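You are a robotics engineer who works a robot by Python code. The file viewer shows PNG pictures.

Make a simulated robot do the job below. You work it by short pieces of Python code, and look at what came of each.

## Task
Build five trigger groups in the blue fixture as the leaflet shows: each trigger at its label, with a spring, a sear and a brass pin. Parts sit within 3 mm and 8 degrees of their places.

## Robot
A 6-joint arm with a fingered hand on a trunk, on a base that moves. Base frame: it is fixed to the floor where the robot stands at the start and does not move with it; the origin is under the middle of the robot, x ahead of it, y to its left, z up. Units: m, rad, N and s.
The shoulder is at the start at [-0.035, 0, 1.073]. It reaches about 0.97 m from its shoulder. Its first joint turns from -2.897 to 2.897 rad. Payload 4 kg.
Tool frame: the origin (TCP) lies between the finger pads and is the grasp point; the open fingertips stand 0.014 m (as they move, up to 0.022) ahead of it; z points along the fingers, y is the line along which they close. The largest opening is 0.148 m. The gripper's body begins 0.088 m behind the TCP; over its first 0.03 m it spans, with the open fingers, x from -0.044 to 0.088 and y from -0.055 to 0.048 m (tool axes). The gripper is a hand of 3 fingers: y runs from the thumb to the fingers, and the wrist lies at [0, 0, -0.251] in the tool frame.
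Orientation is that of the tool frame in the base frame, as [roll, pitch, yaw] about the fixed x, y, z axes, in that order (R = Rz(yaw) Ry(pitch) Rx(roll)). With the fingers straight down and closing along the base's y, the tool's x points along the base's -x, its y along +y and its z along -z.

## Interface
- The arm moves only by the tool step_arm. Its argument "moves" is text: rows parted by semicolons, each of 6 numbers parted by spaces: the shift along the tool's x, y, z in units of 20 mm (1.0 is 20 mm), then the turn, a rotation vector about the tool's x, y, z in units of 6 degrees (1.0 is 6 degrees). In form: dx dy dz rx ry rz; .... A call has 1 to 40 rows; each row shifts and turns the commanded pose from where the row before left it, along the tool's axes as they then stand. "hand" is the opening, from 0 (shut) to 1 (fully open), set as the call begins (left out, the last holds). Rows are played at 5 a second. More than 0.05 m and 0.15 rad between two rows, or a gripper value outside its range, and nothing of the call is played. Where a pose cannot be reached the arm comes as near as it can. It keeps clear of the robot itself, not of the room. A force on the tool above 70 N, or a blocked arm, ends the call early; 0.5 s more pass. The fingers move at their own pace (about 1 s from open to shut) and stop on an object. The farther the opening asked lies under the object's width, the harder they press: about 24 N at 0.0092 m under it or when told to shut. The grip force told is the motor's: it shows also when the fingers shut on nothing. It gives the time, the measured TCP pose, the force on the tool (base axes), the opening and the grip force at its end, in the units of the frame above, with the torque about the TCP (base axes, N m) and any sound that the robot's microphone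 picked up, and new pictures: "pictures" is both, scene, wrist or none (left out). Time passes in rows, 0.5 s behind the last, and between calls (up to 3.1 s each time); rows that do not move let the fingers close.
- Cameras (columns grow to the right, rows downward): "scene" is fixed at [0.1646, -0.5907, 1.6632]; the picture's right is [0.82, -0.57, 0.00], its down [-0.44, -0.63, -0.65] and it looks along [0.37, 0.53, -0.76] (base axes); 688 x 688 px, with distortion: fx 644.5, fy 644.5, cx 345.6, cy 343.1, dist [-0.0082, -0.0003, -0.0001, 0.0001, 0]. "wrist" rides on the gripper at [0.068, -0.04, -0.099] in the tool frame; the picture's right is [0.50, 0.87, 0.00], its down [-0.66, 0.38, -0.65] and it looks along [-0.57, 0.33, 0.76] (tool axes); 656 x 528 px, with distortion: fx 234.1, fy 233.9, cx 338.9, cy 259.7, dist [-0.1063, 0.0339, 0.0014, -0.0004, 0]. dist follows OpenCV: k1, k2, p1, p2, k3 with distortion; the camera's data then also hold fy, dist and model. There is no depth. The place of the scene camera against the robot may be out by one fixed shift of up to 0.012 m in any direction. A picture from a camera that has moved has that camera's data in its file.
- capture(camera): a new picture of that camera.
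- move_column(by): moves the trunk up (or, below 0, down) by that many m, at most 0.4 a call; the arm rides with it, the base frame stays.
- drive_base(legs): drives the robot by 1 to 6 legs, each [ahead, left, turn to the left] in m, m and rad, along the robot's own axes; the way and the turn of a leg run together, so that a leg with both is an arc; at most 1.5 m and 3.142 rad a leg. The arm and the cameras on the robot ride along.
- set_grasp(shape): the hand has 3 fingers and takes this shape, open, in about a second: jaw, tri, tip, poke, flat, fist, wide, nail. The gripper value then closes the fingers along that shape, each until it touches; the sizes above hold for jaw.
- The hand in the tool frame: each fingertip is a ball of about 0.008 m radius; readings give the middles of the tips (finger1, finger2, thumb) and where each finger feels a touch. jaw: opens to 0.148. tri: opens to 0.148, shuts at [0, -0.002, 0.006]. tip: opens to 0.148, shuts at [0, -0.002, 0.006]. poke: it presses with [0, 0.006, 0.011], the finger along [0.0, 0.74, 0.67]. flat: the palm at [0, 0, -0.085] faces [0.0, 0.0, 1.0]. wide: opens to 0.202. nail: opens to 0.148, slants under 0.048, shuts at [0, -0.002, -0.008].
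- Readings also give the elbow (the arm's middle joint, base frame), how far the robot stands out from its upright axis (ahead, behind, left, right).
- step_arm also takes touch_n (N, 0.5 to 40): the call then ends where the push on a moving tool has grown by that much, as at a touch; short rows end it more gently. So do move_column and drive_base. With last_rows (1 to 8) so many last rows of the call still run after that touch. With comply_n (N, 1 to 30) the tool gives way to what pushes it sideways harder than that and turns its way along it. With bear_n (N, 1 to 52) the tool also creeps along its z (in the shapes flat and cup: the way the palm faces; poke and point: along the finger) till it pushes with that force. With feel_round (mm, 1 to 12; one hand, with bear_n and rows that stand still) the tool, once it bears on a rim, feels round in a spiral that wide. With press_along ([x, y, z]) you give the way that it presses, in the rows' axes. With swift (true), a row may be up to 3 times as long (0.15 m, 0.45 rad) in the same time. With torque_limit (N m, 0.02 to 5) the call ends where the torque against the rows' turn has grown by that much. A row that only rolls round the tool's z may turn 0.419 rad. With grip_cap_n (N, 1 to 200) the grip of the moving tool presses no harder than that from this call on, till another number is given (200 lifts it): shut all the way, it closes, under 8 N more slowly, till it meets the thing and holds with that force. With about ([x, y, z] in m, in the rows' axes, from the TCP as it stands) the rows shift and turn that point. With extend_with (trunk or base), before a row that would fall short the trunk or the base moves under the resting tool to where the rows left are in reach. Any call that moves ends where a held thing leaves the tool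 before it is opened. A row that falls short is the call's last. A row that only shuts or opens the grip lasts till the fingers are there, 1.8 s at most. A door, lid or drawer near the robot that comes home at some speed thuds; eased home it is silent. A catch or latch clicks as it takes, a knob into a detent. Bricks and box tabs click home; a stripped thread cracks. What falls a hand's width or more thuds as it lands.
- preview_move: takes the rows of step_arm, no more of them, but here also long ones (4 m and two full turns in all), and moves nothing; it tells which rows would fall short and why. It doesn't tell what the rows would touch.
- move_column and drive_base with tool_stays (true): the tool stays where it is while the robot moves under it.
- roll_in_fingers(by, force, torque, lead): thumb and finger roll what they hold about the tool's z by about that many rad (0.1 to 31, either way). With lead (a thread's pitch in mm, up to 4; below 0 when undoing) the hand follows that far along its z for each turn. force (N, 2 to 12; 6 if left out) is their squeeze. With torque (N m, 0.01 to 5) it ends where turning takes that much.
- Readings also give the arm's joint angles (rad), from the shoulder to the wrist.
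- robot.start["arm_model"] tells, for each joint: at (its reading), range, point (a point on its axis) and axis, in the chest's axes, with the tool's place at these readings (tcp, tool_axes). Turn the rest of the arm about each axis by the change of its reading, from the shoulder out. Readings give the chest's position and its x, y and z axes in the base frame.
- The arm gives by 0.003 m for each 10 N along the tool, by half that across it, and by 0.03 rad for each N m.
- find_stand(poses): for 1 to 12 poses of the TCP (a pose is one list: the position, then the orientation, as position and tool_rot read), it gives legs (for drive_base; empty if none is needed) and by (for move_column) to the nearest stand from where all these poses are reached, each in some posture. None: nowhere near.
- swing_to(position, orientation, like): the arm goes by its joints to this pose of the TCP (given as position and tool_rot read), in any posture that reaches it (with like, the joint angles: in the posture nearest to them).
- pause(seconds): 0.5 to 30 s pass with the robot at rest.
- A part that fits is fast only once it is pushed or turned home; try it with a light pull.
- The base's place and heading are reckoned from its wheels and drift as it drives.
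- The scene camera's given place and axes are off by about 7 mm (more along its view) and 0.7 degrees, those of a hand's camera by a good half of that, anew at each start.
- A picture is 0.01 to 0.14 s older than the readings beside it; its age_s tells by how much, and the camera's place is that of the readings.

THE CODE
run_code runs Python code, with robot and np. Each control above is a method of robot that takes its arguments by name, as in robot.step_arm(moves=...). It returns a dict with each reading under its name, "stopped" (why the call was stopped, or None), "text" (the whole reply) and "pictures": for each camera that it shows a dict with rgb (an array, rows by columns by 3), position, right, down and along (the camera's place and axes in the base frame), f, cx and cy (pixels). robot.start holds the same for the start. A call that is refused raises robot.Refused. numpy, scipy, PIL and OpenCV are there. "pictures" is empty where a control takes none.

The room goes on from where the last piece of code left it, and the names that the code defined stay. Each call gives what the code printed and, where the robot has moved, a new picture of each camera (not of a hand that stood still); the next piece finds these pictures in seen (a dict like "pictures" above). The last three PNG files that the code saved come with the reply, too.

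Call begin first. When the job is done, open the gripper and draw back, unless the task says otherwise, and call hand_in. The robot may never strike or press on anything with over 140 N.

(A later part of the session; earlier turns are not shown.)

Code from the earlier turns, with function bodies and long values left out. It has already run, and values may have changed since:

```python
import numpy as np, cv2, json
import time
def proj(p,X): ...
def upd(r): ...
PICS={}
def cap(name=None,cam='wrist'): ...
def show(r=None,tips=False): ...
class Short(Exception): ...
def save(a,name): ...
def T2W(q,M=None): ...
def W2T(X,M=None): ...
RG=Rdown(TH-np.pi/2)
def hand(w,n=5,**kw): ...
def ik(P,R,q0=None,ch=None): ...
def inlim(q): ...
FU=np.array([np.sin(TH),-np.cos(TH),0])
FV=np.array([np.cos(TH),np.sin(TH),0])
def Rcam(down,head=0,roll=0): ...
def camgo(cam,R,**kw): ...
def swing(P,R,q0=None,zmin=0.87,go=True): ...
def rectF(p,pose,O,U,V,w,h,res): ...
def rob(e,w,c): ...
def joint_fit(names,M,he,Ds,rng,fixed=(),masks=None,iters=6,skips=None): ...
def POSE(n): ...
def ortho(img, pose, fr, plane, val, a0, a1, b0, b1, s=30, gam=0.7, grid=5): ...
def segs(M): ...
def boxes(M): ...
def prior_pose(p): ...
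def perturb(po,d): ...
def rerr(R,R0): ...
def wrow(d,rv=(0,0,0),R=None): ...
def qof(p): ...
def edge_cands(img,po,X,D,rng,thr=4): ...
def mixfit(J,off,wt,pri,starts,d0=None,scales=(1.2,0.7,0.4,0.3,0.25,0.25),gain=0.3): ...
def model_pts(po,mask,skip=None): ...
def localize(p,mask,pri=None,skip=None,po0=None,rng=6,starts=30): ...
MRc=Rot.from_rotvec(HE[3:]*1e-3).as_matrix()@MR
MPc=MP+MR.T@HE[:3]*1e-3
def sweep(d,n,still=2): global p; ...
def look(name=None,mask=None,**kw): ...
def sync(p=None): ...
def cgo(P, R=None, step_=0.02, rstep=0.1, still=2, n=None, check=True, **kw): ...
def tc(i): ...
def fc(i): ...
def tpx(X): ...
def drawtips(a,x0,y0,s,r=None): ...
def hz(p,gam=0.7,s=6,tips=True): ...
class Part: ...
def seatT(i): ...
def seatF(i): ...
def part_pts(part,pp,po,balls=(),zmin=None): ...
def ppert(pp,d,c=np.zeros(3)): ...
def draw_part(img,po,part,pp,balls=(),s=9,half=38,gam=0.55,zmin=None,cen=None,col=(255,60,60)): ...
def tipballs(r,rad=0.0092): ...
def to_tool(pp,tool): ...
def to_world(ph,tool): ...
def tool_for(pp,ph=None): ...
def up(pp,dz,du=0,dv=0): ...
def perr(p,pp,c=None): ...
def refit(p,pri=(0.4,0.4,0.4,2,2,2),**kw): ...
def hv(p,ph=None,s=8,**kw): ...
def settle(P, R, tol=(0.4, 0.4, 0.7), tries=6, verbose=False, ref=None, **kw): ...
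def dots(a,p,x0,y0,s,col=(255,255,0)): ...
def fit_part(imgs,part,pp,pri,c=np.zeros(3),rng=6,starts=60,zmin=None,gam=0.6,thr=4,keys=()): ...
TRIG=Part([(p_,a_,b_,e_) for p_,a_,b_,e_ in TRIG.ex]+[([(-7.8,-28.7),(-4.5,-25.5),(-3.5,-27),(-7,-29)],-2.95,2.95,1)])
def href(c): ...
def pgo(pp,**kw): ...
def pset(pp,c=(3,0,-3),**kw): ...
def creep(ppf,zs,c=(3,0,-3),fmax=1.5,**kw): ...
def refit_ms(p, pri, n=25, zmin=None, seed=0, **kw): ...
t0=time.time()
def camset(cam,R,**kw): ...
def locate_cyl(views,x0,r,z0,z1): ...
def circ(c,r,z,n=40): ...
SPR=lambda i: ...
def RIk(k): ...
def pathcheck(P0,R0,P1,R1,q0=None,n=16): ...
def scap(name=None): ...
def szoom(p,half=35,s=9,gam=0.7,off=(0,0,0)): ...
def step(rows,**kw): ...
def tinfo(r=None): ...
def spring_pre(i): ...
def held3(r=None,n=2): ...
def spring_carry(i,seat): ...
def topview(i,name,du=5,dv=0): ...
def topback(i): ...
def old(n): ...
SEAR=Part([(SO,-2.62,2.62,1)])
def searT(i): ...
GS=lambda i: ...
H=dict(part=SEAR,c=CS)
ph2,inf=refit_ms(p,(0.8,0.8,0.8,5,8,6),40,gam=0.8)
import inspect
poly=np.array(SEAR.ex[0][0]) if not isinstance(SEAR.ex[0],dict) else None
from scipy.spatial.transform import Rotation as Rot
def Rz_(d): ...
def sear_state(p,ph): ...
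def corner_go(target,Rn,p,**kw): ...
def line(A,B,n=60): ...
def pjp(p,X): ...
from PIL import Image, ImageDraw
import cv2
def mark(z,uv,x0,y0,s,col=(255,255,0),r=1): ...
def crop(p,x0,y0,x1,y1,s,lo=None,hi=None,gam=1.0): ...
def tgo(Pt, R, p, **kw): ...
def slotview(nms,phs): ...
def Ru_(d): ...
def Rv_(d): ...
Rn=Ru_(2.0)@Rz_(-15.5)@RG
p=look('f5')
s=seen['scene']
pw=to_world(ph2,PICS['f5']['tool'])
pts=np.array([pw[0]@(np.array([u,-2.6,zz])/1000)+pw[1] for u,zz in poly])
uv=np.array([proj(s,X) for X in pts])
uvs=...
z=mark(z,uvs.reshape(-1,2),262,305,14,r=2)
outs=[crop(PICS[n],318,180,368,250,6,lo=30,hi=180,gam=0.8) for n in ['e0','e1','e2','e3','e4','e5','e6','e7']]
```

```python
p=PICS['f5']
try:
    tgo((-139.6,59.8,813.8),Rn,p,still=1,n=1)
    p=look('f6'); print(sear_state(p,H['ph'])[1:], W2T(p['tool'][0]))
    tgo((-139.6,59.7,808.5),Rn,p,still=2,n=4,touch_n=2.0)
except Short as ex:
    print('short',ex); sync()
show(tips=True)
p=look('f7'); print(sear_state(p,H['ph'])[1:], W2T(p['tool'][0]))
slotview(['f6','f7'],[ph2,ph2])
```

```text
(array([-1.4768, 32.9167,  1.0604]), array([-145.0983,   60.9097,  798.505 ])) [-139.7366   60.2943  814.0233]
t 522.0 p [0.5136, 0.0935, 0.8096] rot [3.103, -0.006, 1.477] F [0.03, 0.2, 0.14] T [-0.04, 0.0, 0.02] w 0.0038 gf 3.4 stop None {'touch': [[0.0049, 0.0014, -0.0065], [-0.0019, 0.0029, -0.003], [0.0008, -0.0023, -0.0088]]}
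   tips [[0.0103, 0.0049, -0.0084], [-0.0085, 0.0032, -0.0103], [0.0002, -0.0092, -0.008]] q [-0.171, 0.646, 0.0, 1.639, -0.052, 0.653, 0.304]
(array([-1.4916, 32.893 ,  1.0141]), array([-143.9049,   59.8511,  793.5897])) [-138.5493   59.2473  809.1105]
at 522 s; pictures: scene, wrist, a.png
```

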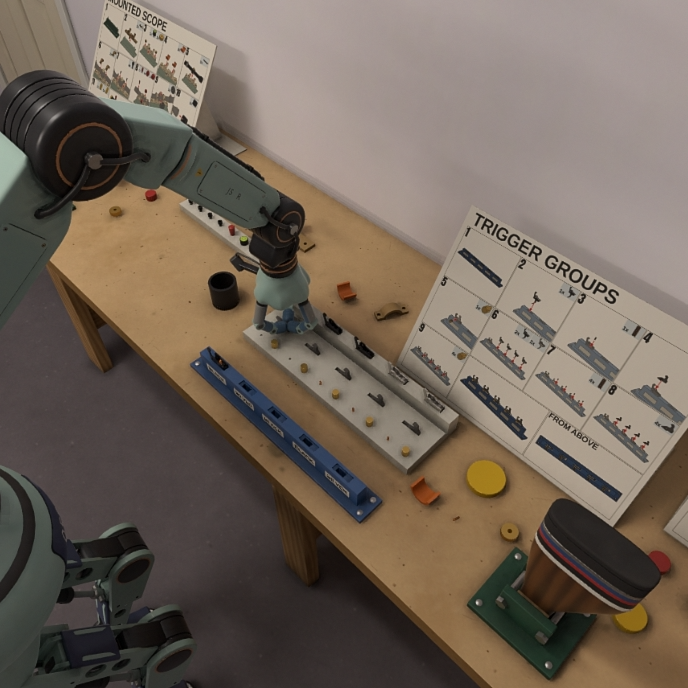

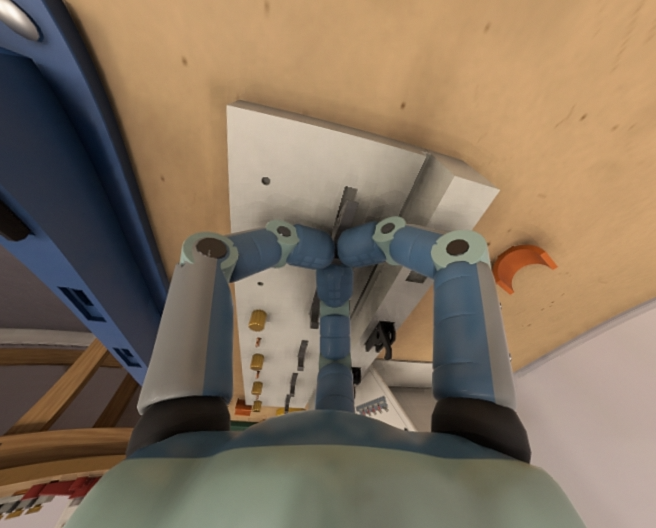

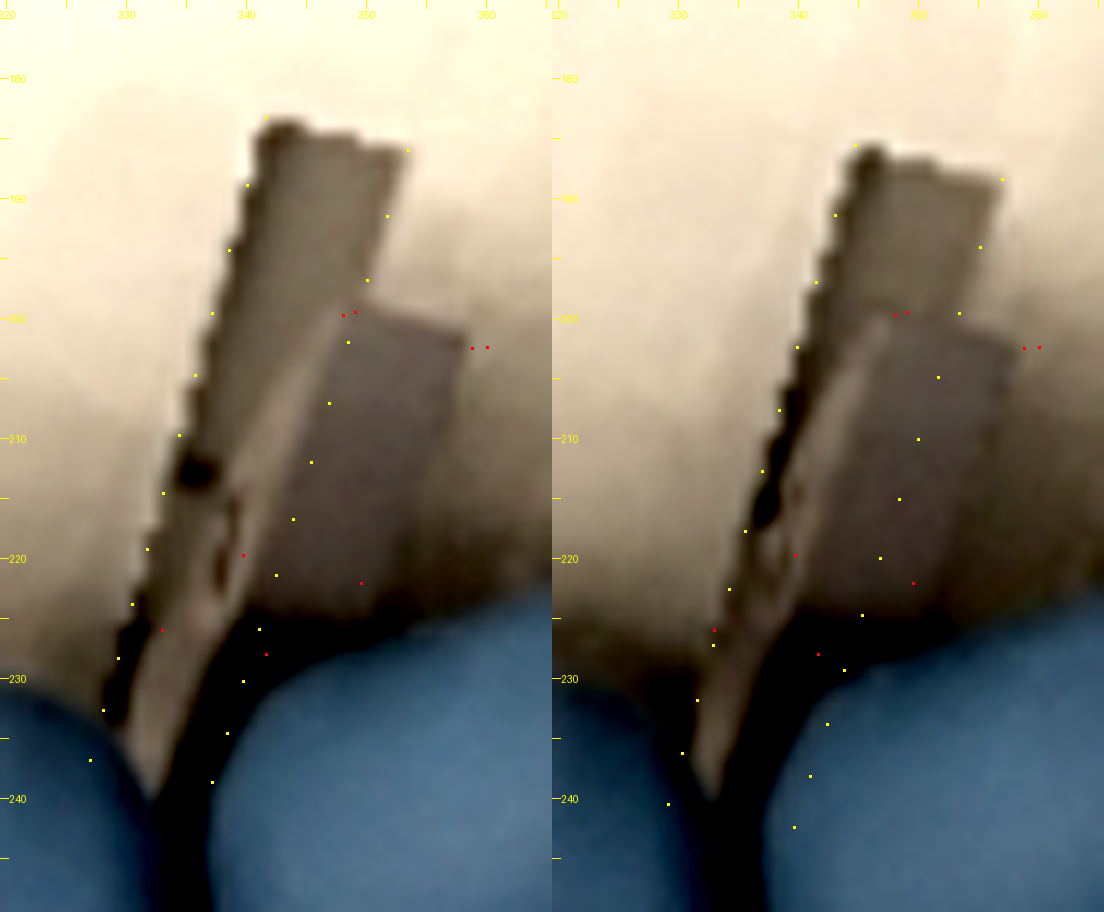

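```python
p=PICS['f7']
Rn=Ru_(1.5)@Rz_(-13.5)@RG
try:
    tgo((-139.3,59.7,805.8),Rn,p,still=2,n=3,touch_n=1.8)
except Short as ex:
    print('short',ex); sync()
show(tips=True)
p=look('f8'); print(sear_state(p,H['ph'])[1:], W2T(p['tool'][0]))
slotview(['f7','f8'],[ph2,ph2])
s=cap(None,'scene')
save(crop(s,262,305,322,360,14,gam=0.8),'b.png')
```

```text
t 523.2 p [0.5148, 0.0945, 0.8078] rot [3.108, -0.006, 1.49] F [-0.3, 0.3, 0.3] T [0.02, -0.02, 0.01] w 0.0048 gf 4.1 stop stopped in row 3: the force on the tool changed by as much as was asked; the commanded pose now lies on the row's line, as far along as the tool got {'touch': [[0.0051, 0.0019, -0.005], [-0.0021, 0.0028, -0.0042], [0.0023, -0.0029, -0.0078]], 'stopped in row 3': "the force on the tool changed by as much as was asked; the commanded pose now lies on the row's line, as far along as the tool got"}
short 
t 523.2 p [0.5148, 0.0945, 0.8078] rot [3.108, -0.006, 1.49] F [-0.3, 0.3, 0.3] T [0.02, -0.02, 0.01] w 0.0048 gf 4.1 stop stopped in row 3: the force on the tool changed by as much as was asked; the commanded pose now lies on the row's line, as far along as the tool got {'touch': [[0.0051, 0.0019, -0.005], [-0.0021, 0.0028, -0.0042], [0.0023, -0.0029, -0.0078]], 'stopped in row 3': "the force on the tool changed by as much as was asked; the commanded pose now lies on the row's line, as far along as the tool got"}
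   tips [[0.0103, 0.0049, -0.0084], [-0.0085, 0.0032, -0.0103], [0.0002, -0.0092, -0.008]] q [-0.173, 0.651, 0.0, 1.634, -0.051, 0.656, 0.29]
(array([-0.745 , 32.902 ,  0.7483]), array([-145.1157,   60.0664,  791.8416])) [-139.7482   59.6064  807.3632]
at 523 s; pictures: scene, wrist, a.png, b.png
```

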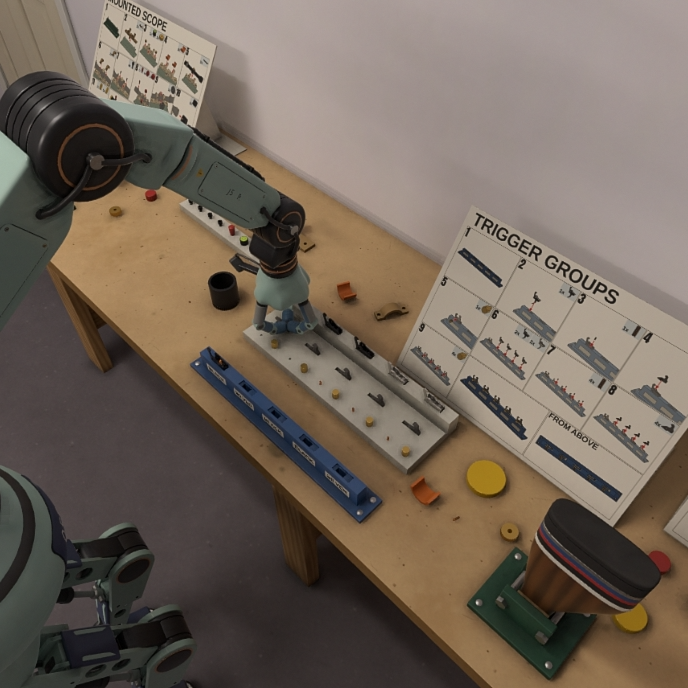

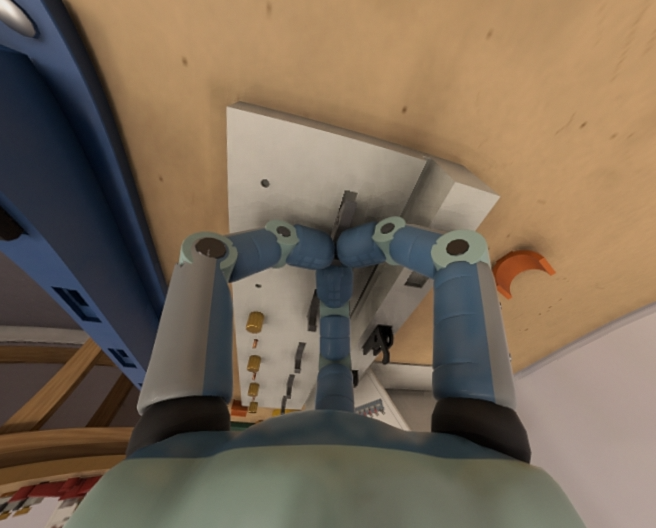

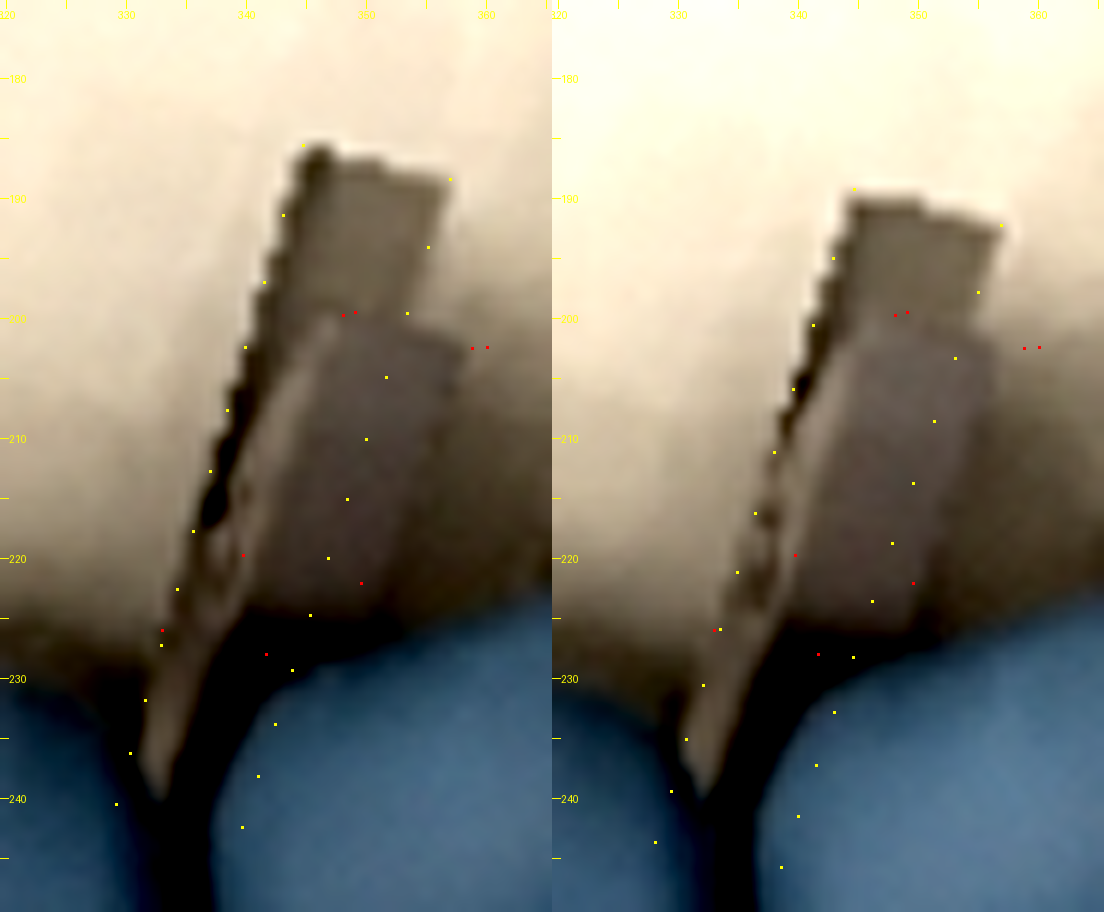

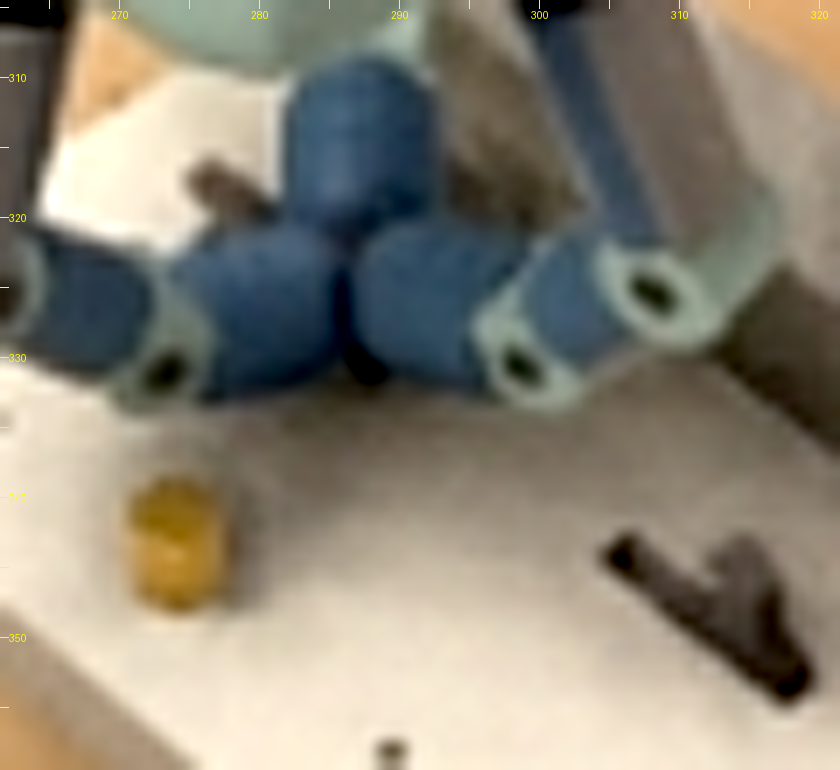

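```python
hand(0.15,4)
show(tips=True)
p=look('f9'); print(W2T(p['tool'][0]))
save(draw_part(p['rgb'],p['pose'],SEAR,searT(0)),'a.png')
save(crop(p,310,180,375,280,9,gam=0.8),'b.png')
```

```text
t 524.9 p [0.5145, 0.0941, 0.808] rot [3.109, -0.007, 1.502] F [-0.08, -0.01, 0.13] T [0.0, 0.03, 0.0] w 0.022 gf 0.1 stop None 
   tips [[0.0155, 0.0096, -0.0075], [-0.0164, 0.0086, -0.0078], [-0.0003, -0.0194, -0.0086]] q [-0.173, 0.651, 0.0, 1.634, -0.051, 0.656, 0.279]
[-139.5022   59.2658  807.5675]
at 525 s; pictures: scene, wrist, a.png, b.png
```

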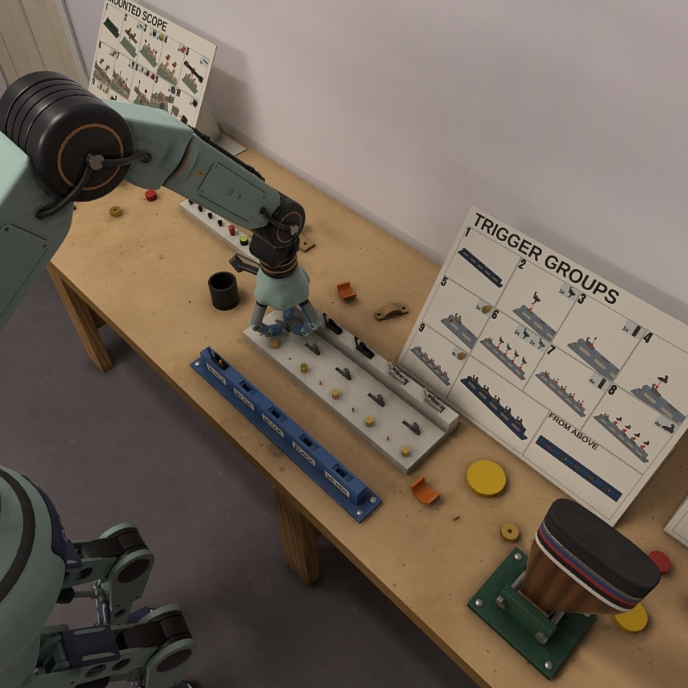

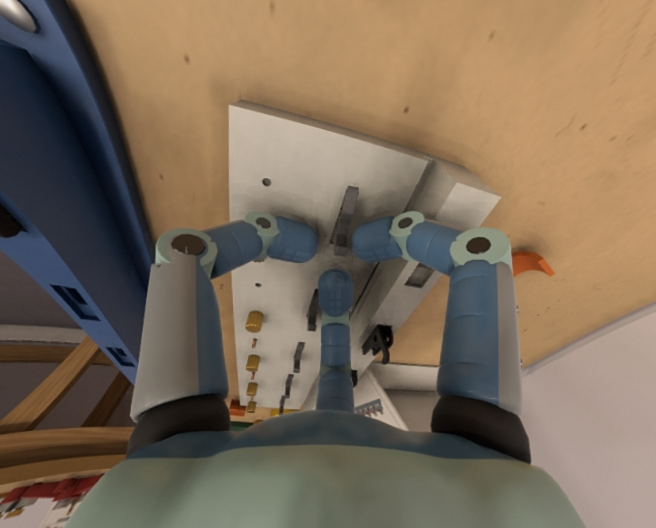

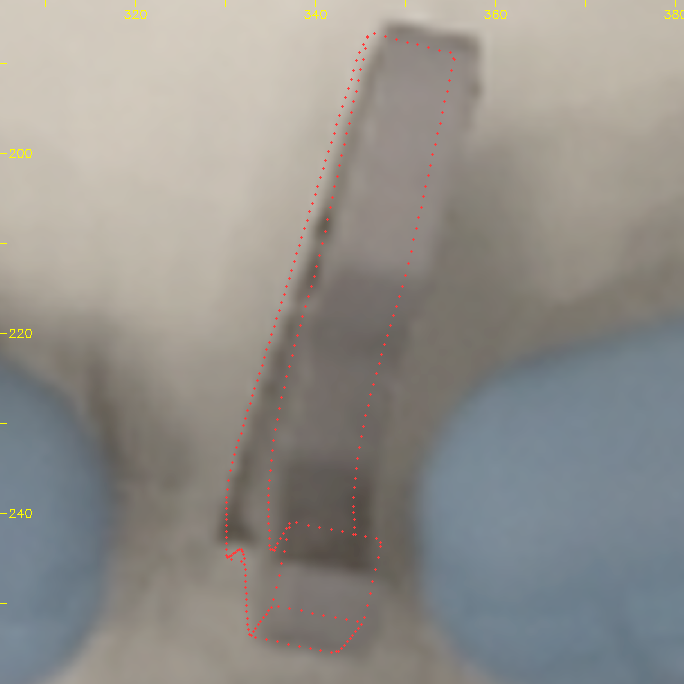

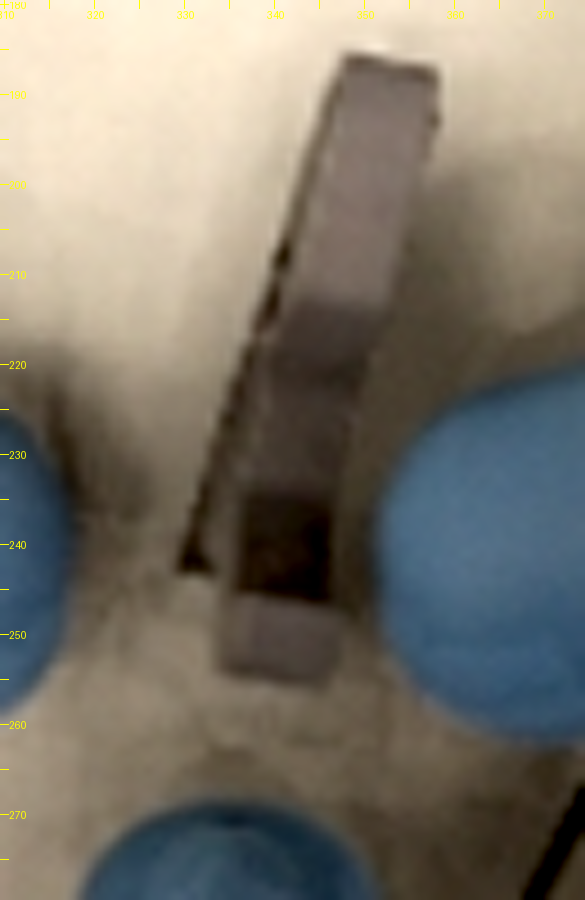

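```python
cgo(T2W((-141,60,850)),RG,still=1)
for n in ['s1','s2','s3','s4','s5','lab','t1','t2','t3','k1','k2','k3','k4','k5','pv1','i1','i2','i3','i4','p2','p3','p5','p10','p11']:
    q=PICS[n]
    Rc=np.array([q['right'],q['down'],q['along']])
    al=np.array(q['along']); 
    alT=np.array([al@FU,al@FV,al[2]])
    print(n,'cam T',W2T(np.array(q['position'])).round(0),'along',alT.round(2),'tcp',W2T(np.array(q['tcp'][0])).round(0) if 'tcp' in q else None, np.round(q.get('q',0),2))
print(TRIG.ex)
```

```text
s1 cam T [-143.  -16.  868.] along [0.   0.95 0.32] tcp [-142.  106.  905.] 0
s2 cam T [-150.  -16.  836.] along [0.01 0.95 0.32] tcp [-150.  105.  875.] 0
s3 cam T [-134.  -57.  851.] along [-0.    1.    0.05] tcp [-134.   71.  854.] 0
s4 cam T [-137.  -59.  900.] along [0.01 0.98 0.18] tcp [-135.   65.  919.] 0
s5 cam T [-115. -145.  892.] along [0.   1.   0.08] tcp [-116.  -18.  897.] 0
lab cam T [ -26. -221.  959.] along [ 0.    0.72 -0.69] tcp [ -23. -133.  868.] 0
t1 cam T [-71. 104. 943.] along [ 0.   -0.65 -0.76] tcp [-72.  24. 843.] 0
t2 cam T [  2. 101. 941.] along [-0.01 -0.65 -0.76] tcp [  1.  23. 843.] 0
t3 cam T [ 72. 101. 940.] along [-0.   -0.65 -0.76] tcp [ 70.  23. 842.] 0
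Traceback (most recent call last):
  File "code94", line 7, in <module>
    print(n,'cam T',W2T(np.array(q['position'])).round(0),'along',alT.round(2),'tcp',W2T(np.array(q['tcp'][0])).round(0) if 'tcp' in q else None, np.round(q.get('q',0),2))
                                                                                                                                                  ~~~~~~~~^^^^^^^^^^^^^^^^
TypeError: unsupported operand type(s) for *: 'dict' and 'float'
at 526 s; pictures: scene, wrist
```

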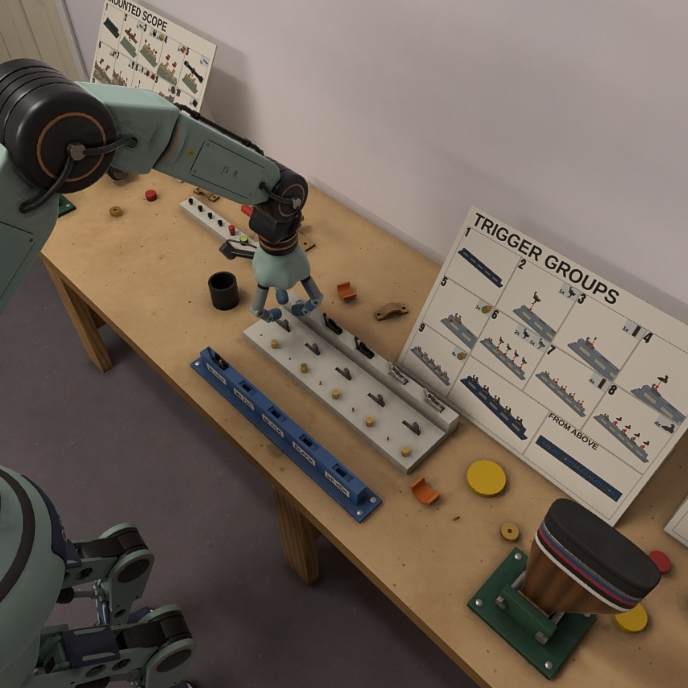

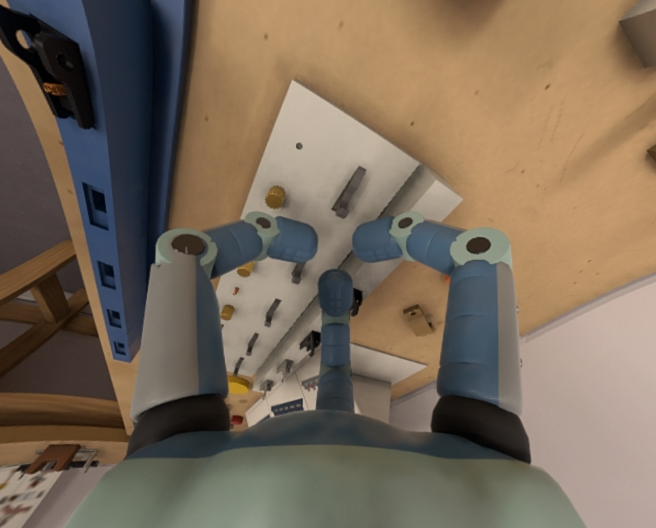

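```python
for e in TRIG.ex: print(np.round(e[0],1).tolist(), e[1:])
save(PICS['s2']['rgb'],'a.png')
save(PICS['s3']['rgb'],'b.png')
save(crop(seen['wrist'],0,0,110,140,7,gam=0.5),'c.png')
import os; print(os.getcwd(), sorted(os.listdir('.'))[:200])
```

```text
[[-13.2, -3.0], [-13.1, 6.2], [-18.8, 23.2], [-16.7, 27.3], [-15.6, 27.7], [-10.9, 26.6], [-10.1, 24.6], [-13.8, 22.5], [-14.1, 20.8], [-10.6, 11.6], [-9.6, 12.0], [-2.9, 12.0], [1.0, 8.0], [17.6, 6.5], [19.1, 4.8], [18.9, 1.6], [16.0, -1.0], [8.0, -3.0]] (-5.1, -3.05, 1)
[[-13.2, -3.0], [-13.1, 9.5], [-11.0, 12.0], [-2.9, 12.0], [1.0, 8.0], [17.6, 6.5], [19.1, 4.8], [18.9, 1.6], [16.0, -1.0], [8.0, -3.0]] (3.05, 5.1, 1)
[[-13.2, -3.0], [-13.2, -1.0], [8.0, -1.0], [8.0, -3.0]] (-3.1, 3.1, 1)
[[-7.8, -28.7], [-4.5, -25.5], [-3.5, -27.0], [-7.0, -29.0]] (-2.95, 2.95, 1)
/workdir/runs/start0 ['.link', '.mark', '.new', '.shown', 'a.png', 'b.png', 'c.png', 'now.json', 'p10.png', 'p11.png', 'p2.png', 'p3.png', 'p5.png', 'pics', 'printed.txt']
at 526 s; pictures: a.png, b.png, c.png
```

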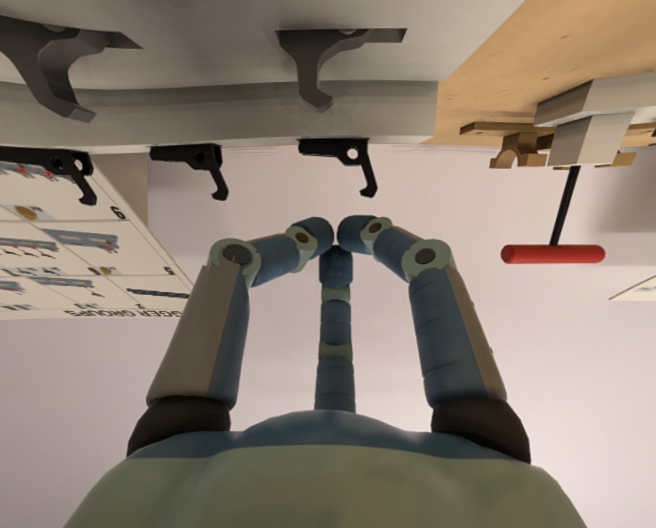

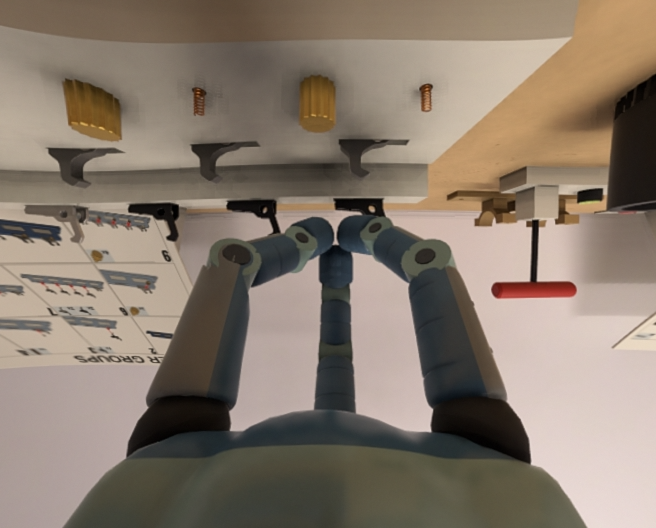

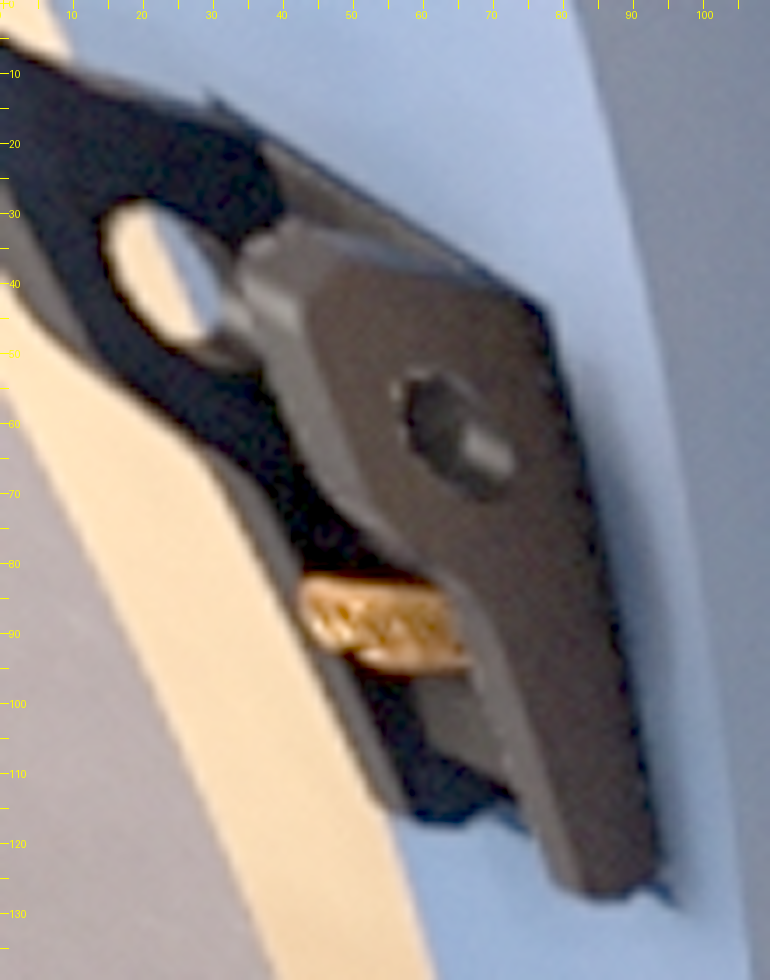

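```python
for n in ['p2','p3','p5','p10','p11']:
    im=Image.open(n+'.png'); print(n,im.size, PICS[n]['rgb'].shape)
print(os.listdir('pics')[:10], len(os.listdir('pics')))
save(np.hstack([PICS['p2']['rgb'],PICS['p3']['rgb']]),'a.png')
save(np.hstack([PICS['p5']['rgb'],PICS['p10']['rgb']]),'b.png')
save(PICS['p11']['rgb'],'c.png')
```

```text
p2 (1231, 847) (528, 656, 3)
p3 (1539, 847) (528, 656, 3)
p5 (1834, 834) (528, 656, 3)
p10 (1417, 709) (528, 656, 3)
p11 (1375, 584) (528, 656, 3)
['024_wrist.json', '485_wrist.png', '115_wrist.png', '516_wrist.png', '289_wrist.png', '136_wrist.png', '001_scene.png', '103_wrist.json', '585_wrist.png', '421_wrist.json'] 924
at 526 s; pictures: a.png, b.png, c.png
```

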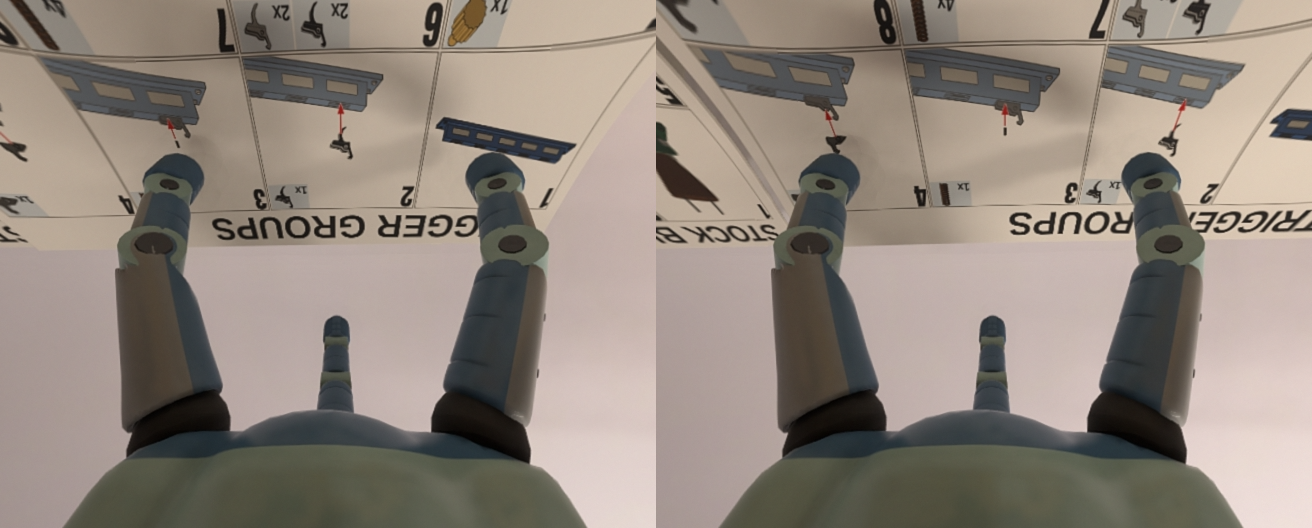

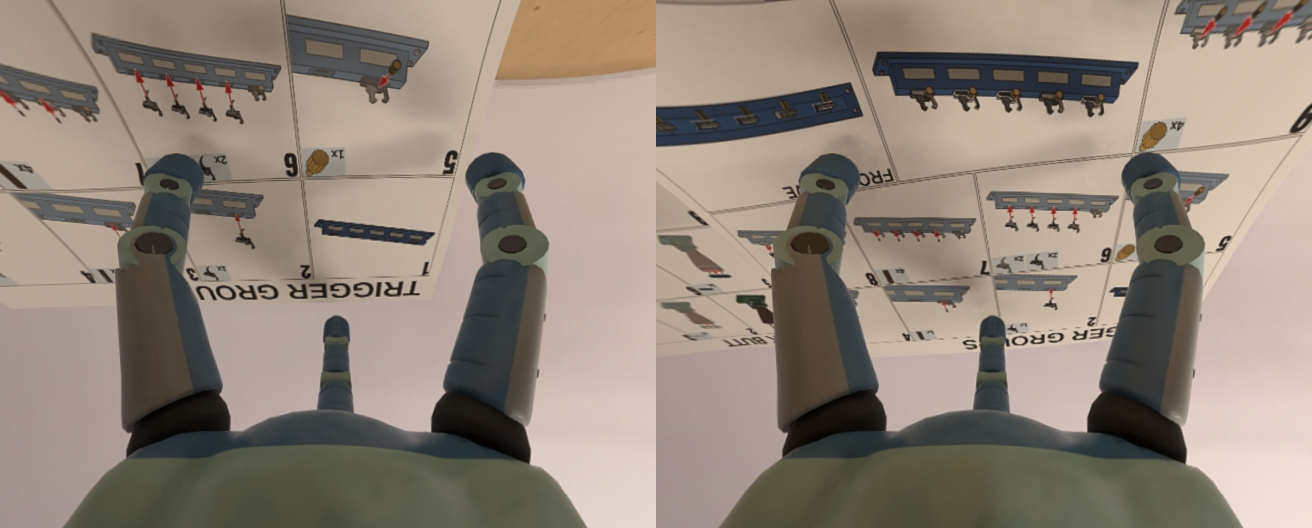

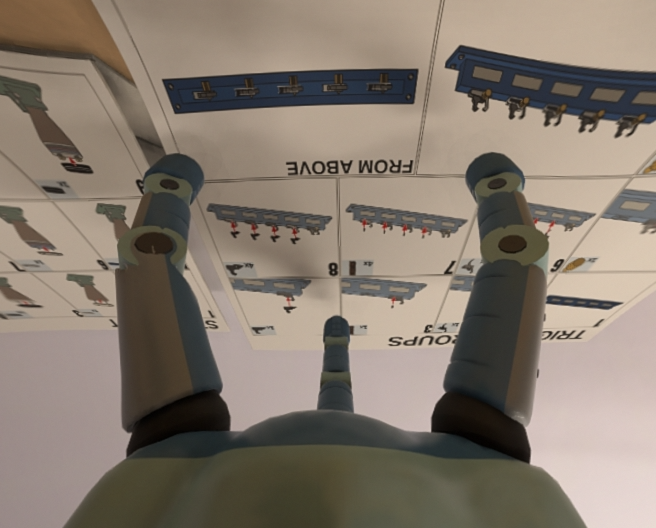

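```python
def rc(n,x0,y0,x1,y1,s): 
    a=PICS[n]['rgb'][y0:y1,x0:x1].astype(np.float32)
    a=cv2.resize(a,None,fx=s,fy=s,interpolation=cv2.INTER_CUBIC)
    lo,hi=np.percentile(a,0.5),np.percentile(a,99)
    return (np.clip((a-lo)/(hi-lo),0,1)**0.7*255).astype(np.uint8)[::-1,::-1]
A=np.hstack([rc('p3',140,85,210,165,8),rc('p3',0,0,70,80,8)])
B=np.hstack([rc('p2',0,135,70,215,8),rc('p5',345,40,415,120,8)])
save(np.vstack([A,B]),'a.png')
```

```text
at 526 s; pictures: a.png
```

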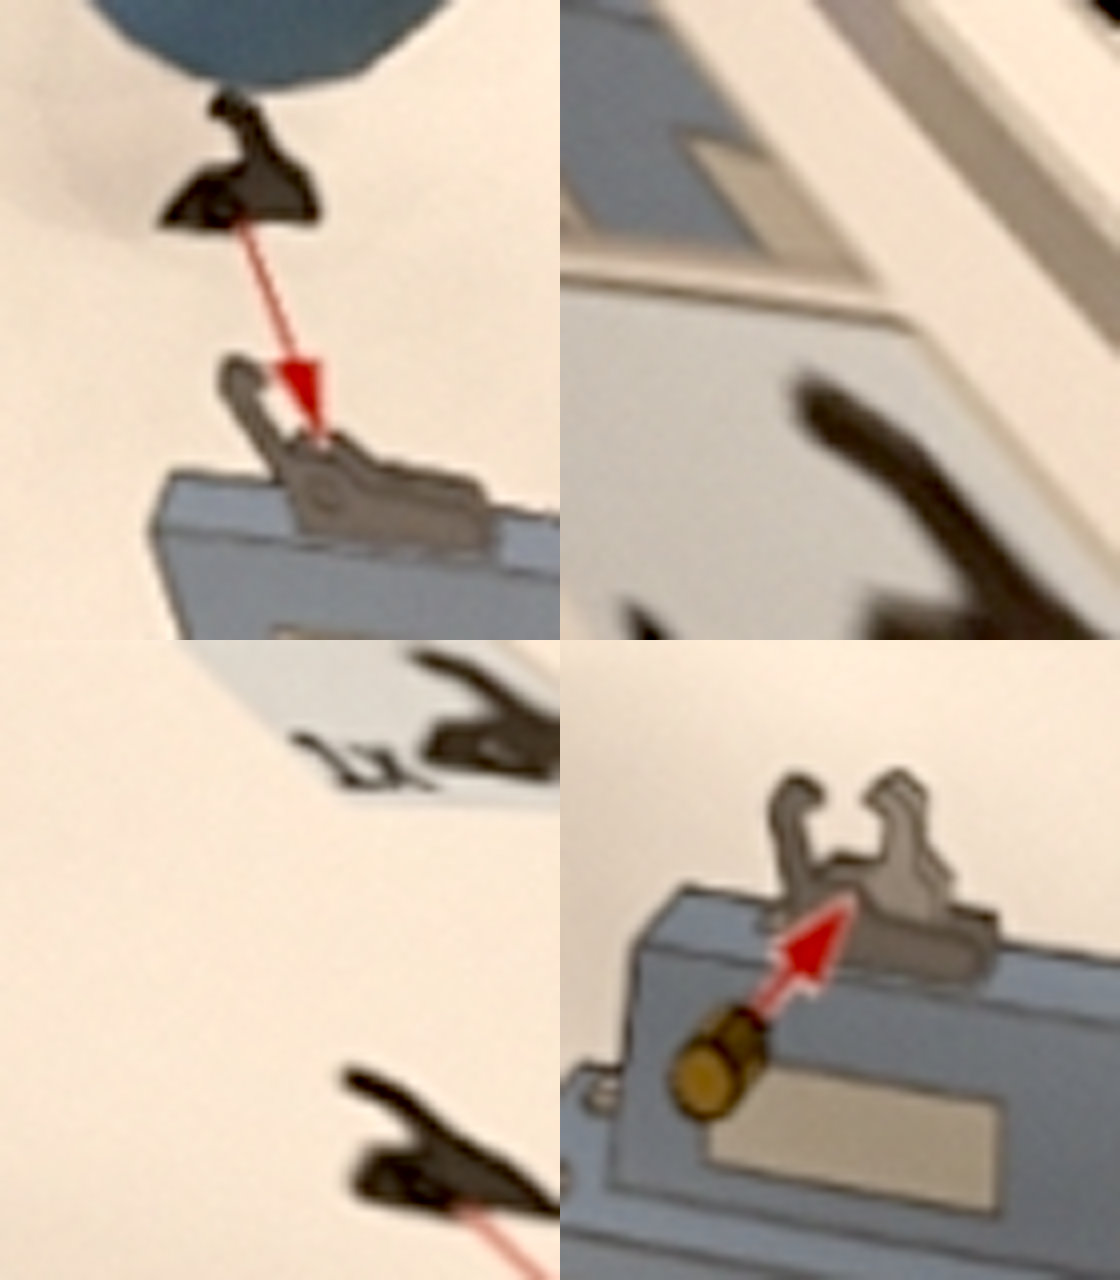

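```python
from matplotlib.path import Path
def sear_pts(h=0.25):
    P=poly.copy(); out=[]
    for a,b in zip(P,np.roll(P,-1,0)):
        n=max(2,int(np.linalg.norm(b-a)/h)); 
        for t in np.arange(n)/n:
            q=a+(b-a)*t
            for v in np.linspace(-2.62,2.62,15): out.append((q[0],v,q[1]))
    g=np.array([(u,z) for u in np.arange(-6,19,0.4) for z in np.arange(-4,22,0.4)])
    g=g[Path(P).contains_points(g)]
    for v in (-2.62,2.62): out+= [(u,v,z) for u,z in g]
    out=np.array(out); return out[(out[:,0]>-4)&(out[:,2]>1)]
SP=sear_pts(); print(SP.shape)
ANG=np.radians([150,30,270]); EE=np.c_[np.cos(ANG),np.sin(ANG),0*ANG]; TT=np.c_[-np.sin(ANG),np.cos(ANG),0*ANG]
def grip_eval(Rm,t,nail=True,R=7.2,soft=0.03):
    X=SP@Rm.T+t; rs=[];gs=[];cs=[]
    for e,tt in zip(EE,TT):
        a=X@e; l=X@tt; z=X[:,2]
        zz=z.copy()
        if nail:
            k=np.where(z<0,0.70,1.0); zz=z*k; ok=(z>-8.2)
        else: k=np.ones_like(z); ok=np.ones(len(z),bool)
        q=R*R-l*l-zz*zz; ok=ok&(q>0.5)
        if not ok.any(): rs.append(7.1); gs.append(np.zeros(6)); cs.append(None); continue
        sq=np.sqrt(q[ok]); r=a[ok]+sq; m=r.max()
        if m<7.1: rs.append(7.1); gs.append(np.zeros(6)); cs.append(None); continue
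        w=np.exp((r-m)/soft); w/=w.sum()
        n=e[None]-(l[ok]/sq)[:,None]*tt[None]-((zz*k)[ok]/sq)[:,None]*np.array([0,0,1.])[None]
        g=np.r_[w@n, w@np.cross(X[ok],n)]
        rs.append(m); gs.append(g); cs.append(SP[ok][np.argmax(r)])
    return np.array(rs),np.array(gs),cs
def flow(c,yaw,kf,nail=True,n=1500,pitch=0):
    Rm=Rot.from_euler('ZY',[yaw,pitch],degrees=True).as_matrix(); t=-Rm@np.array(c,float); hist=[]
    for it in range(n):
        rs,gs,cs=grip_eval(Rm,t,nail)
        f=1+kf*(rs-rs.mean()); g=f@gs
        d=-0.015*g[:3]; w=-0.015*g[3:]/16
        dR=Rot.from_rotvec(w).as_matrix(); Rm=dR@Rm; t=dR@t+d
        if it in (0,100,400,n-1): hist.append((Rot.from_matrix(Rm).as_euler('ZYX',degrees=True).round(0),(-Rm.T@t).round(1),rs.round(1)))
    return hist,cs
import time; t0=time.time()
for c,yaw in [((8.7,1.0,18.4),0),((10.5,1,12.3),0),((10.5,1,10.0),0),((10.5,0,12.3),30),((10.5,0,10.5),30)]:
    for kf in (0.0,1.0):
        h,cs=flow(c,yaw,kf)
        print(c,yaw,kf); 
        for x in h: print('    ',x)
        print('     contacts',[None if q is None else q.round(1) for q in cs])
print(time.time()-t0)
```

```text
Traceback (most recent call last):
  File "code98", line 1, in <module>
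    from matplotlib.path import Path
ModuleNotFoundError: No module named 'matplotlib'
at 526 s; pictures: none, as the robot has not moved
```

```python
def sear_pts(h=0.25):
    P=poly.copy(); out=[]
    for a,b in zip(P,np.roll(P,-1,0)):
        n=max(2,int(np.linalg.norm(b-a)/h)); 
        for t in np.arange(n)/n:
            q=a+(b-a)*t
            for v in np.linspace(-2.62,2.62,15): out.append((q[0],v,q[1]))
    g=np.array([(u,z) for u in np.arange(-6,19,0.4) for z in np.arange(-4,22,0.4)])
    g=g[[cv2.pointPolygonTest(P.astype(np.float32),(float(a),float(b)),False)>0 for a,b in g]]
    for v in (-2.62,2.62): out+= [(u,v,z) for u,z in g]
    out=np.array(out); return out[(out[:,0]>-4)&(out[:,2]>1)]
SP=sear_pts(); print(SP.shape)
ANG=np.radians([150,30,270]); EE=np.c_[np.cos(ANG),np.sin(ANG),0*ANG]; TT=np.c_[-np.sin(ANG),np.cos(ANG),0*ANG]
def grip_eval(Rm,t,nail=True,R=7.2,soft=0.03):
    X=SP@Rm.T+t; rs=[];gs=[];cs=[]
    for e,tt in zip(EE,TT):
        a=X@e; l=X@tt; z=X[:,2]
        zz=z.copy()
        if nail:
            k=np.where(z<0,0.70,1.0); zz=z*k; ok=(z>-8.2)
        else: k=np.ones_like(z); ok=np.ones(len(z),bool)
        q=R*R-l*l-zz*zz; ok=ok&(q>0.5)
        if not ok.any(): rs.append(7.1); gs.append(np.zeros(6)); cs.append(None); continue
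        sq=np.sqrt(q[ok]); r=a[ok]+sq; m=r.max()
        if m<7.1: rs.append(7.1); gs.append(np.zeros(6)); cs.append(None); continue
        w=np.exp((r-m)/soft); w/=w.sum()
        n=e[None]-(l[ok]/sq)[:,None]*tt[None]-((zz*k)[ok]/sq)[:,None]*np.array([0,0,1.])[None]
        g=np.r_[w@n, w@np.cross(X[ok],n)]
        rs.append(m); gs.append(g); cs.append(SP[ok][np.argmax(r)])
    return np.array(rs),np.array(gs),cs
def flow(c,yaw,kf,nail=True,n=1500,pitch=0):
    Rm=Rot.from_euler('ZY',[yaw,pitch],degrees=True).as_matrix(); t=-Rm@np.array(c,float); hist=[]
    for it in range(n):
        rs,gs,cs=grip_eval(Rm,t,nail)
        f=1+kf*(rs-rs.mean()); g=f@gs
        d=-0.015*g[:3]; w=-0.015*g[3:]/16
        dR=Rot.from_rotvec(w).as_matrix(); Rm=dR@Rm; t=dR@t+d
        if it in (0,100,400,n-1): hist.append((Rot.from_matrix(Rm).as_euler('ZYX',degrees=True).round(0),(-Rm.T@t).round(1),rs.round(1)))
    return hist,cs
import time; t0=time.time()
for c,yaw in [((8.7,1.0,18.4),0),((10.5,1,12.3),0),((10.5,1,10.0),0),((10.5,0,12.3),30),((10.5,0,10.5),30)]:
    for kf in (0.0,1.0):
        h,cs=flow(c,yaw,kf)
        print(c,yaw,kf); 
        for x in h: print('    ',x)
        print('     contacts',[None if q is None else q.round(1) for q in cs])
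print(time.time()-t0)
```

```text
(5530, 3)
(8.7, 1.0, 18.4) 0 0.0
     (array([-0.,  0., -0.]), array([ 8.7,  1. , 18.4]), array([11.9, 12. , 10.8]))
     (array([-0., 16., -1.]), array([ 8.7,  1.4, 18.5]), array([11.4, 11.2, 11.2]))
     (array([ 9., 54., -7.]), array([ 8.9,  2.7, 19.9]), array([ 9.2,  7.8, 13. ]))
     (array([52., 56., 11.]), array([ 7.9,  3.1, 21.5]), array([ 7.1,  7.1, 14.5]))
     contacts [None, array([ 8.2,  1.5, 21. ]), array([ 4.1, -2.6, 18.6])]
(8.7, 1.0, 18.4) 0 1.0
     (array([-0.,  0., -0.]), array([ 8.7,  1. , 18.4]), array([11.9, 12. , 10.8]))
     (array([ 0., 16., -1.]), array([ 8.6,  1.7, 18.5]), array([11.1, 11.1, 11.5]))
     (array([ 5., 46., -9.]), array([ 7.9,  0.4, 18.8]), array([10.6, 10. , 10.6]))
     (array([21., 86., -9.]), array([ 0.9, -0.1, 18.3]), array([8.7, 8.4, 8.7]))
     contacts [array([ 4.8,  2.6, 18.2]), array([ 8.2,  0. , 21. ]), array([ 5. , -2.6, 18.1])]
(10.5, 1, 12.3) 0 0.0
     (array([ 0., -0., -1.]), array([10.5,  1. , 12.3]), array([11.8, 11.6, 10.8]))
     (array([ 4.,  2., -4.]), array([10.8,  1.4, 12.7]), array([ 9.9, 10.4, 11.3]))
     (array([ 3.,  1., -1.]), array([11.2,  2.1, 13.1]), array([ 9.8,  9.6, 12. ]))
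     (array([15.,  1., -0.]), array([12.9,  4.7, 13.7]), array([ 7.1,  7.1, 15.1]))
     contacts [array([ 8.4,  2.6, 13.6]), None, array([ 8.8, -2.6, 13.6])]
(10.5, 1, 12.3) 0 1.0
     (array([ 1., -1., -2.]), array([10.5,  1. , 12.3]), array([11.8, 11.6, 10.8]))
     (array([ 6.,  3., -5.]), array([11. ,  0.7, 12.8]), array([10.5, 10.4, 10.7]))
     (array([ 9.,  3., -2.]), array([11. ,  0.5, 13.3]), array([10.6, 10.4, 10.5]))
     (array([11.,  3., -1.]), array([11. ,  0.4, 13.5]), array([10.7, 10.3, 10.4]))
     contacts [array([ 8.3,  2.6, 12.3]), array([13.7,  2.6, 13.8]), array([ 8.8, -2.6, 13.2])]
(10.5, 1, 10.0) 0 0.0
     (array([ 1., -0., -1.]), array([10.5,  1. , 10. ]), array([14.5, 13. , 10.8]))
     (array([  3.,   2., -12.]), array([10.8,  1.7, 11.4]), array([ 9.7, 10.3, 12. ]))
     (array([ 0.,  0., -2.]), array([11. ,  3.4, 12.4]), array([ 8.8,  8.9, 13.2]))
     (array([-1.,  0., -0.]), array([10.9,  5.4, 13. ]), array([ 7.1,  7.1, 15.2]))
     contacts [array([ 8.3,  2.6, 12.6]), None, array([11.2, -2.6, 12.8])]
(10.5, 1, 10.0) 0 1.0
     (array([ 3., -1., -2.]), array([10.5,  1.1, 10.1]), array([14.5, 13. , 10.8]))
     (array([  6.,   4., -12.]), array([11. ,  0.8, 11.6]), array([10.5, 10.5, 11.1]))
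     (array([ 8.,  4., -4.]), array([11. ,  0.5, 13. ]), array([10.7, 10.4, 10.4]))
     (array([11.,  3., -1.]), array([11. ,  0.4, 13.5]), array([10.7, 10.3, 10.4]))
     contacts [array([ 8.3,  2.6, 12.3]), array([13.7,  2.6, 13.8]), array([ 9.2, -2.6, 13.2])]
(10.5, 0, 12.3) 30 0.0
     (array([30.,  1., -0.]), array([10.5, -0. , 12.3]), array([10.5, 12.4, 10.5]))
     (array([30.,  6.,  0.]), array([10.8,  0. , 12.7]), array([10.7, 10.2, 10.7]))
     (array([30.,  4.,  0.]), array([12.3,  0. , 13.4]), array([11.1,  8.6, 11.1]))
     (array([30.,  2.,  0.]), array([13.8,  0. , 13.9]), array([11.3,  7.1, 11.3]))
     contacts [array([ 8.4,  2.6, 13.6]), None, array([ 8.4, -2.6, 13.6])]
(10.5, 0, 12.3) 30 1.0
     (array([30.,  2.,  0.]), array([10.5,  0. , 12.3]), array([10.5, 12.4, 10.5]))
     (array([30.,  6.,  0.]), array([10.5,  0. , 12.8]), array([10.6, 10.4, 10.6]))
     (array([30.,  4.,  0.]), array([10.5,  0. , 13.5]), array([10.5, 10.4, 10.5]))
     (array([30.,  2., -0.]), array([10.5,  0. , 14.6]), array([10.5, 10.3, 10.5]))
     contacts [array([ 8.4,  2.6, 13.8]), array([13.6,  0. , 14.5]), array([ 8.4, -2.6, 13.8])]
(10.5, 0, 10.5) 30 0.0
     (array([30.,  0.,  0.]), array([10.5,  0. , 10.5]), array([10.7, 13.5, 10.7]))
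     (array([30., 11., -0.]), array([11.2,  0. , 11.5]), array([11. ,  9.9, 11. ]))
     (array([30.,  9., -0.]), array([13.9,  0. , 12.6]), array([11.3,  7.1, 11.3]))
     (array([30.,  8.,  0.]), array([13.9,  0. , 12.7]), array([11.3,  7.1, 11.3]))
     contacts [array([ 8.3,  2.6, 11.8]), None, array([ 8.3, -2.6, 11.8])]
(10.5, 0, 10.5) 30 1.0
     (array([30.,  2., -0.]), array([10.5, -0. , 10.5]), array([10.7, 13.5, 10.7]))
     (array([30., 11., -0.]), array([10.8, -0. , 11.6]), array([10.8, 10.3, 10.8]))
     (array([30.,  6., -0.]), array([10.5,  0. , 12.9]), array([10.6, 10.4, 10.6]))
     (array([30.,  2.,  0.]), array([10.5, -0. , 14.5]), array([10.5, 10.3, 10.5]))
     contacts [array([ 8.4,  2.6, 13.8]), array([13.6,  0. , 14.5]), array([ 8.4, -2.6, 13.8])]
42.631747245788574
at 526 s; pictures: none, as the robot has not moved
```

```python
for n in ['tip0.15','tip0.08','tip0.00','nail0.15','nail0.08','nail0.00']:
    q=PICS[n]; print(n,[k for k in q if k not in ('position','right','down','along','f','cx','cy','fy','dist','model','age_s','rgb')])
    r=q.get('r') or q.get('q')
    if isinstance(r,dict): print('   ',r.get('fingertips'),r.get('width'))
save(np.vstack([crop(PICS['tip0.08'],190,170,490,330,4),crop(PICS['nail0.08'],190,170,490,330,4)]),'a.png')
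print(MRc,MPc)
```

```text
tip0.15 ['tcp']
tip0.08 ['tcp']
tip0.00 ['tcp']
nail0.15 ['tcp']
nail0.08 ['tcp']
nail0.00 ['tcp']
[[ 0.4967  0.8679  0.0006]
 [-0.6531  0.3742 -0.6584]
 [-0.5716  0.3267  0.7527]] [ 0.071 -0.038 -0.099]
at 526 s; pictures: a.png
```

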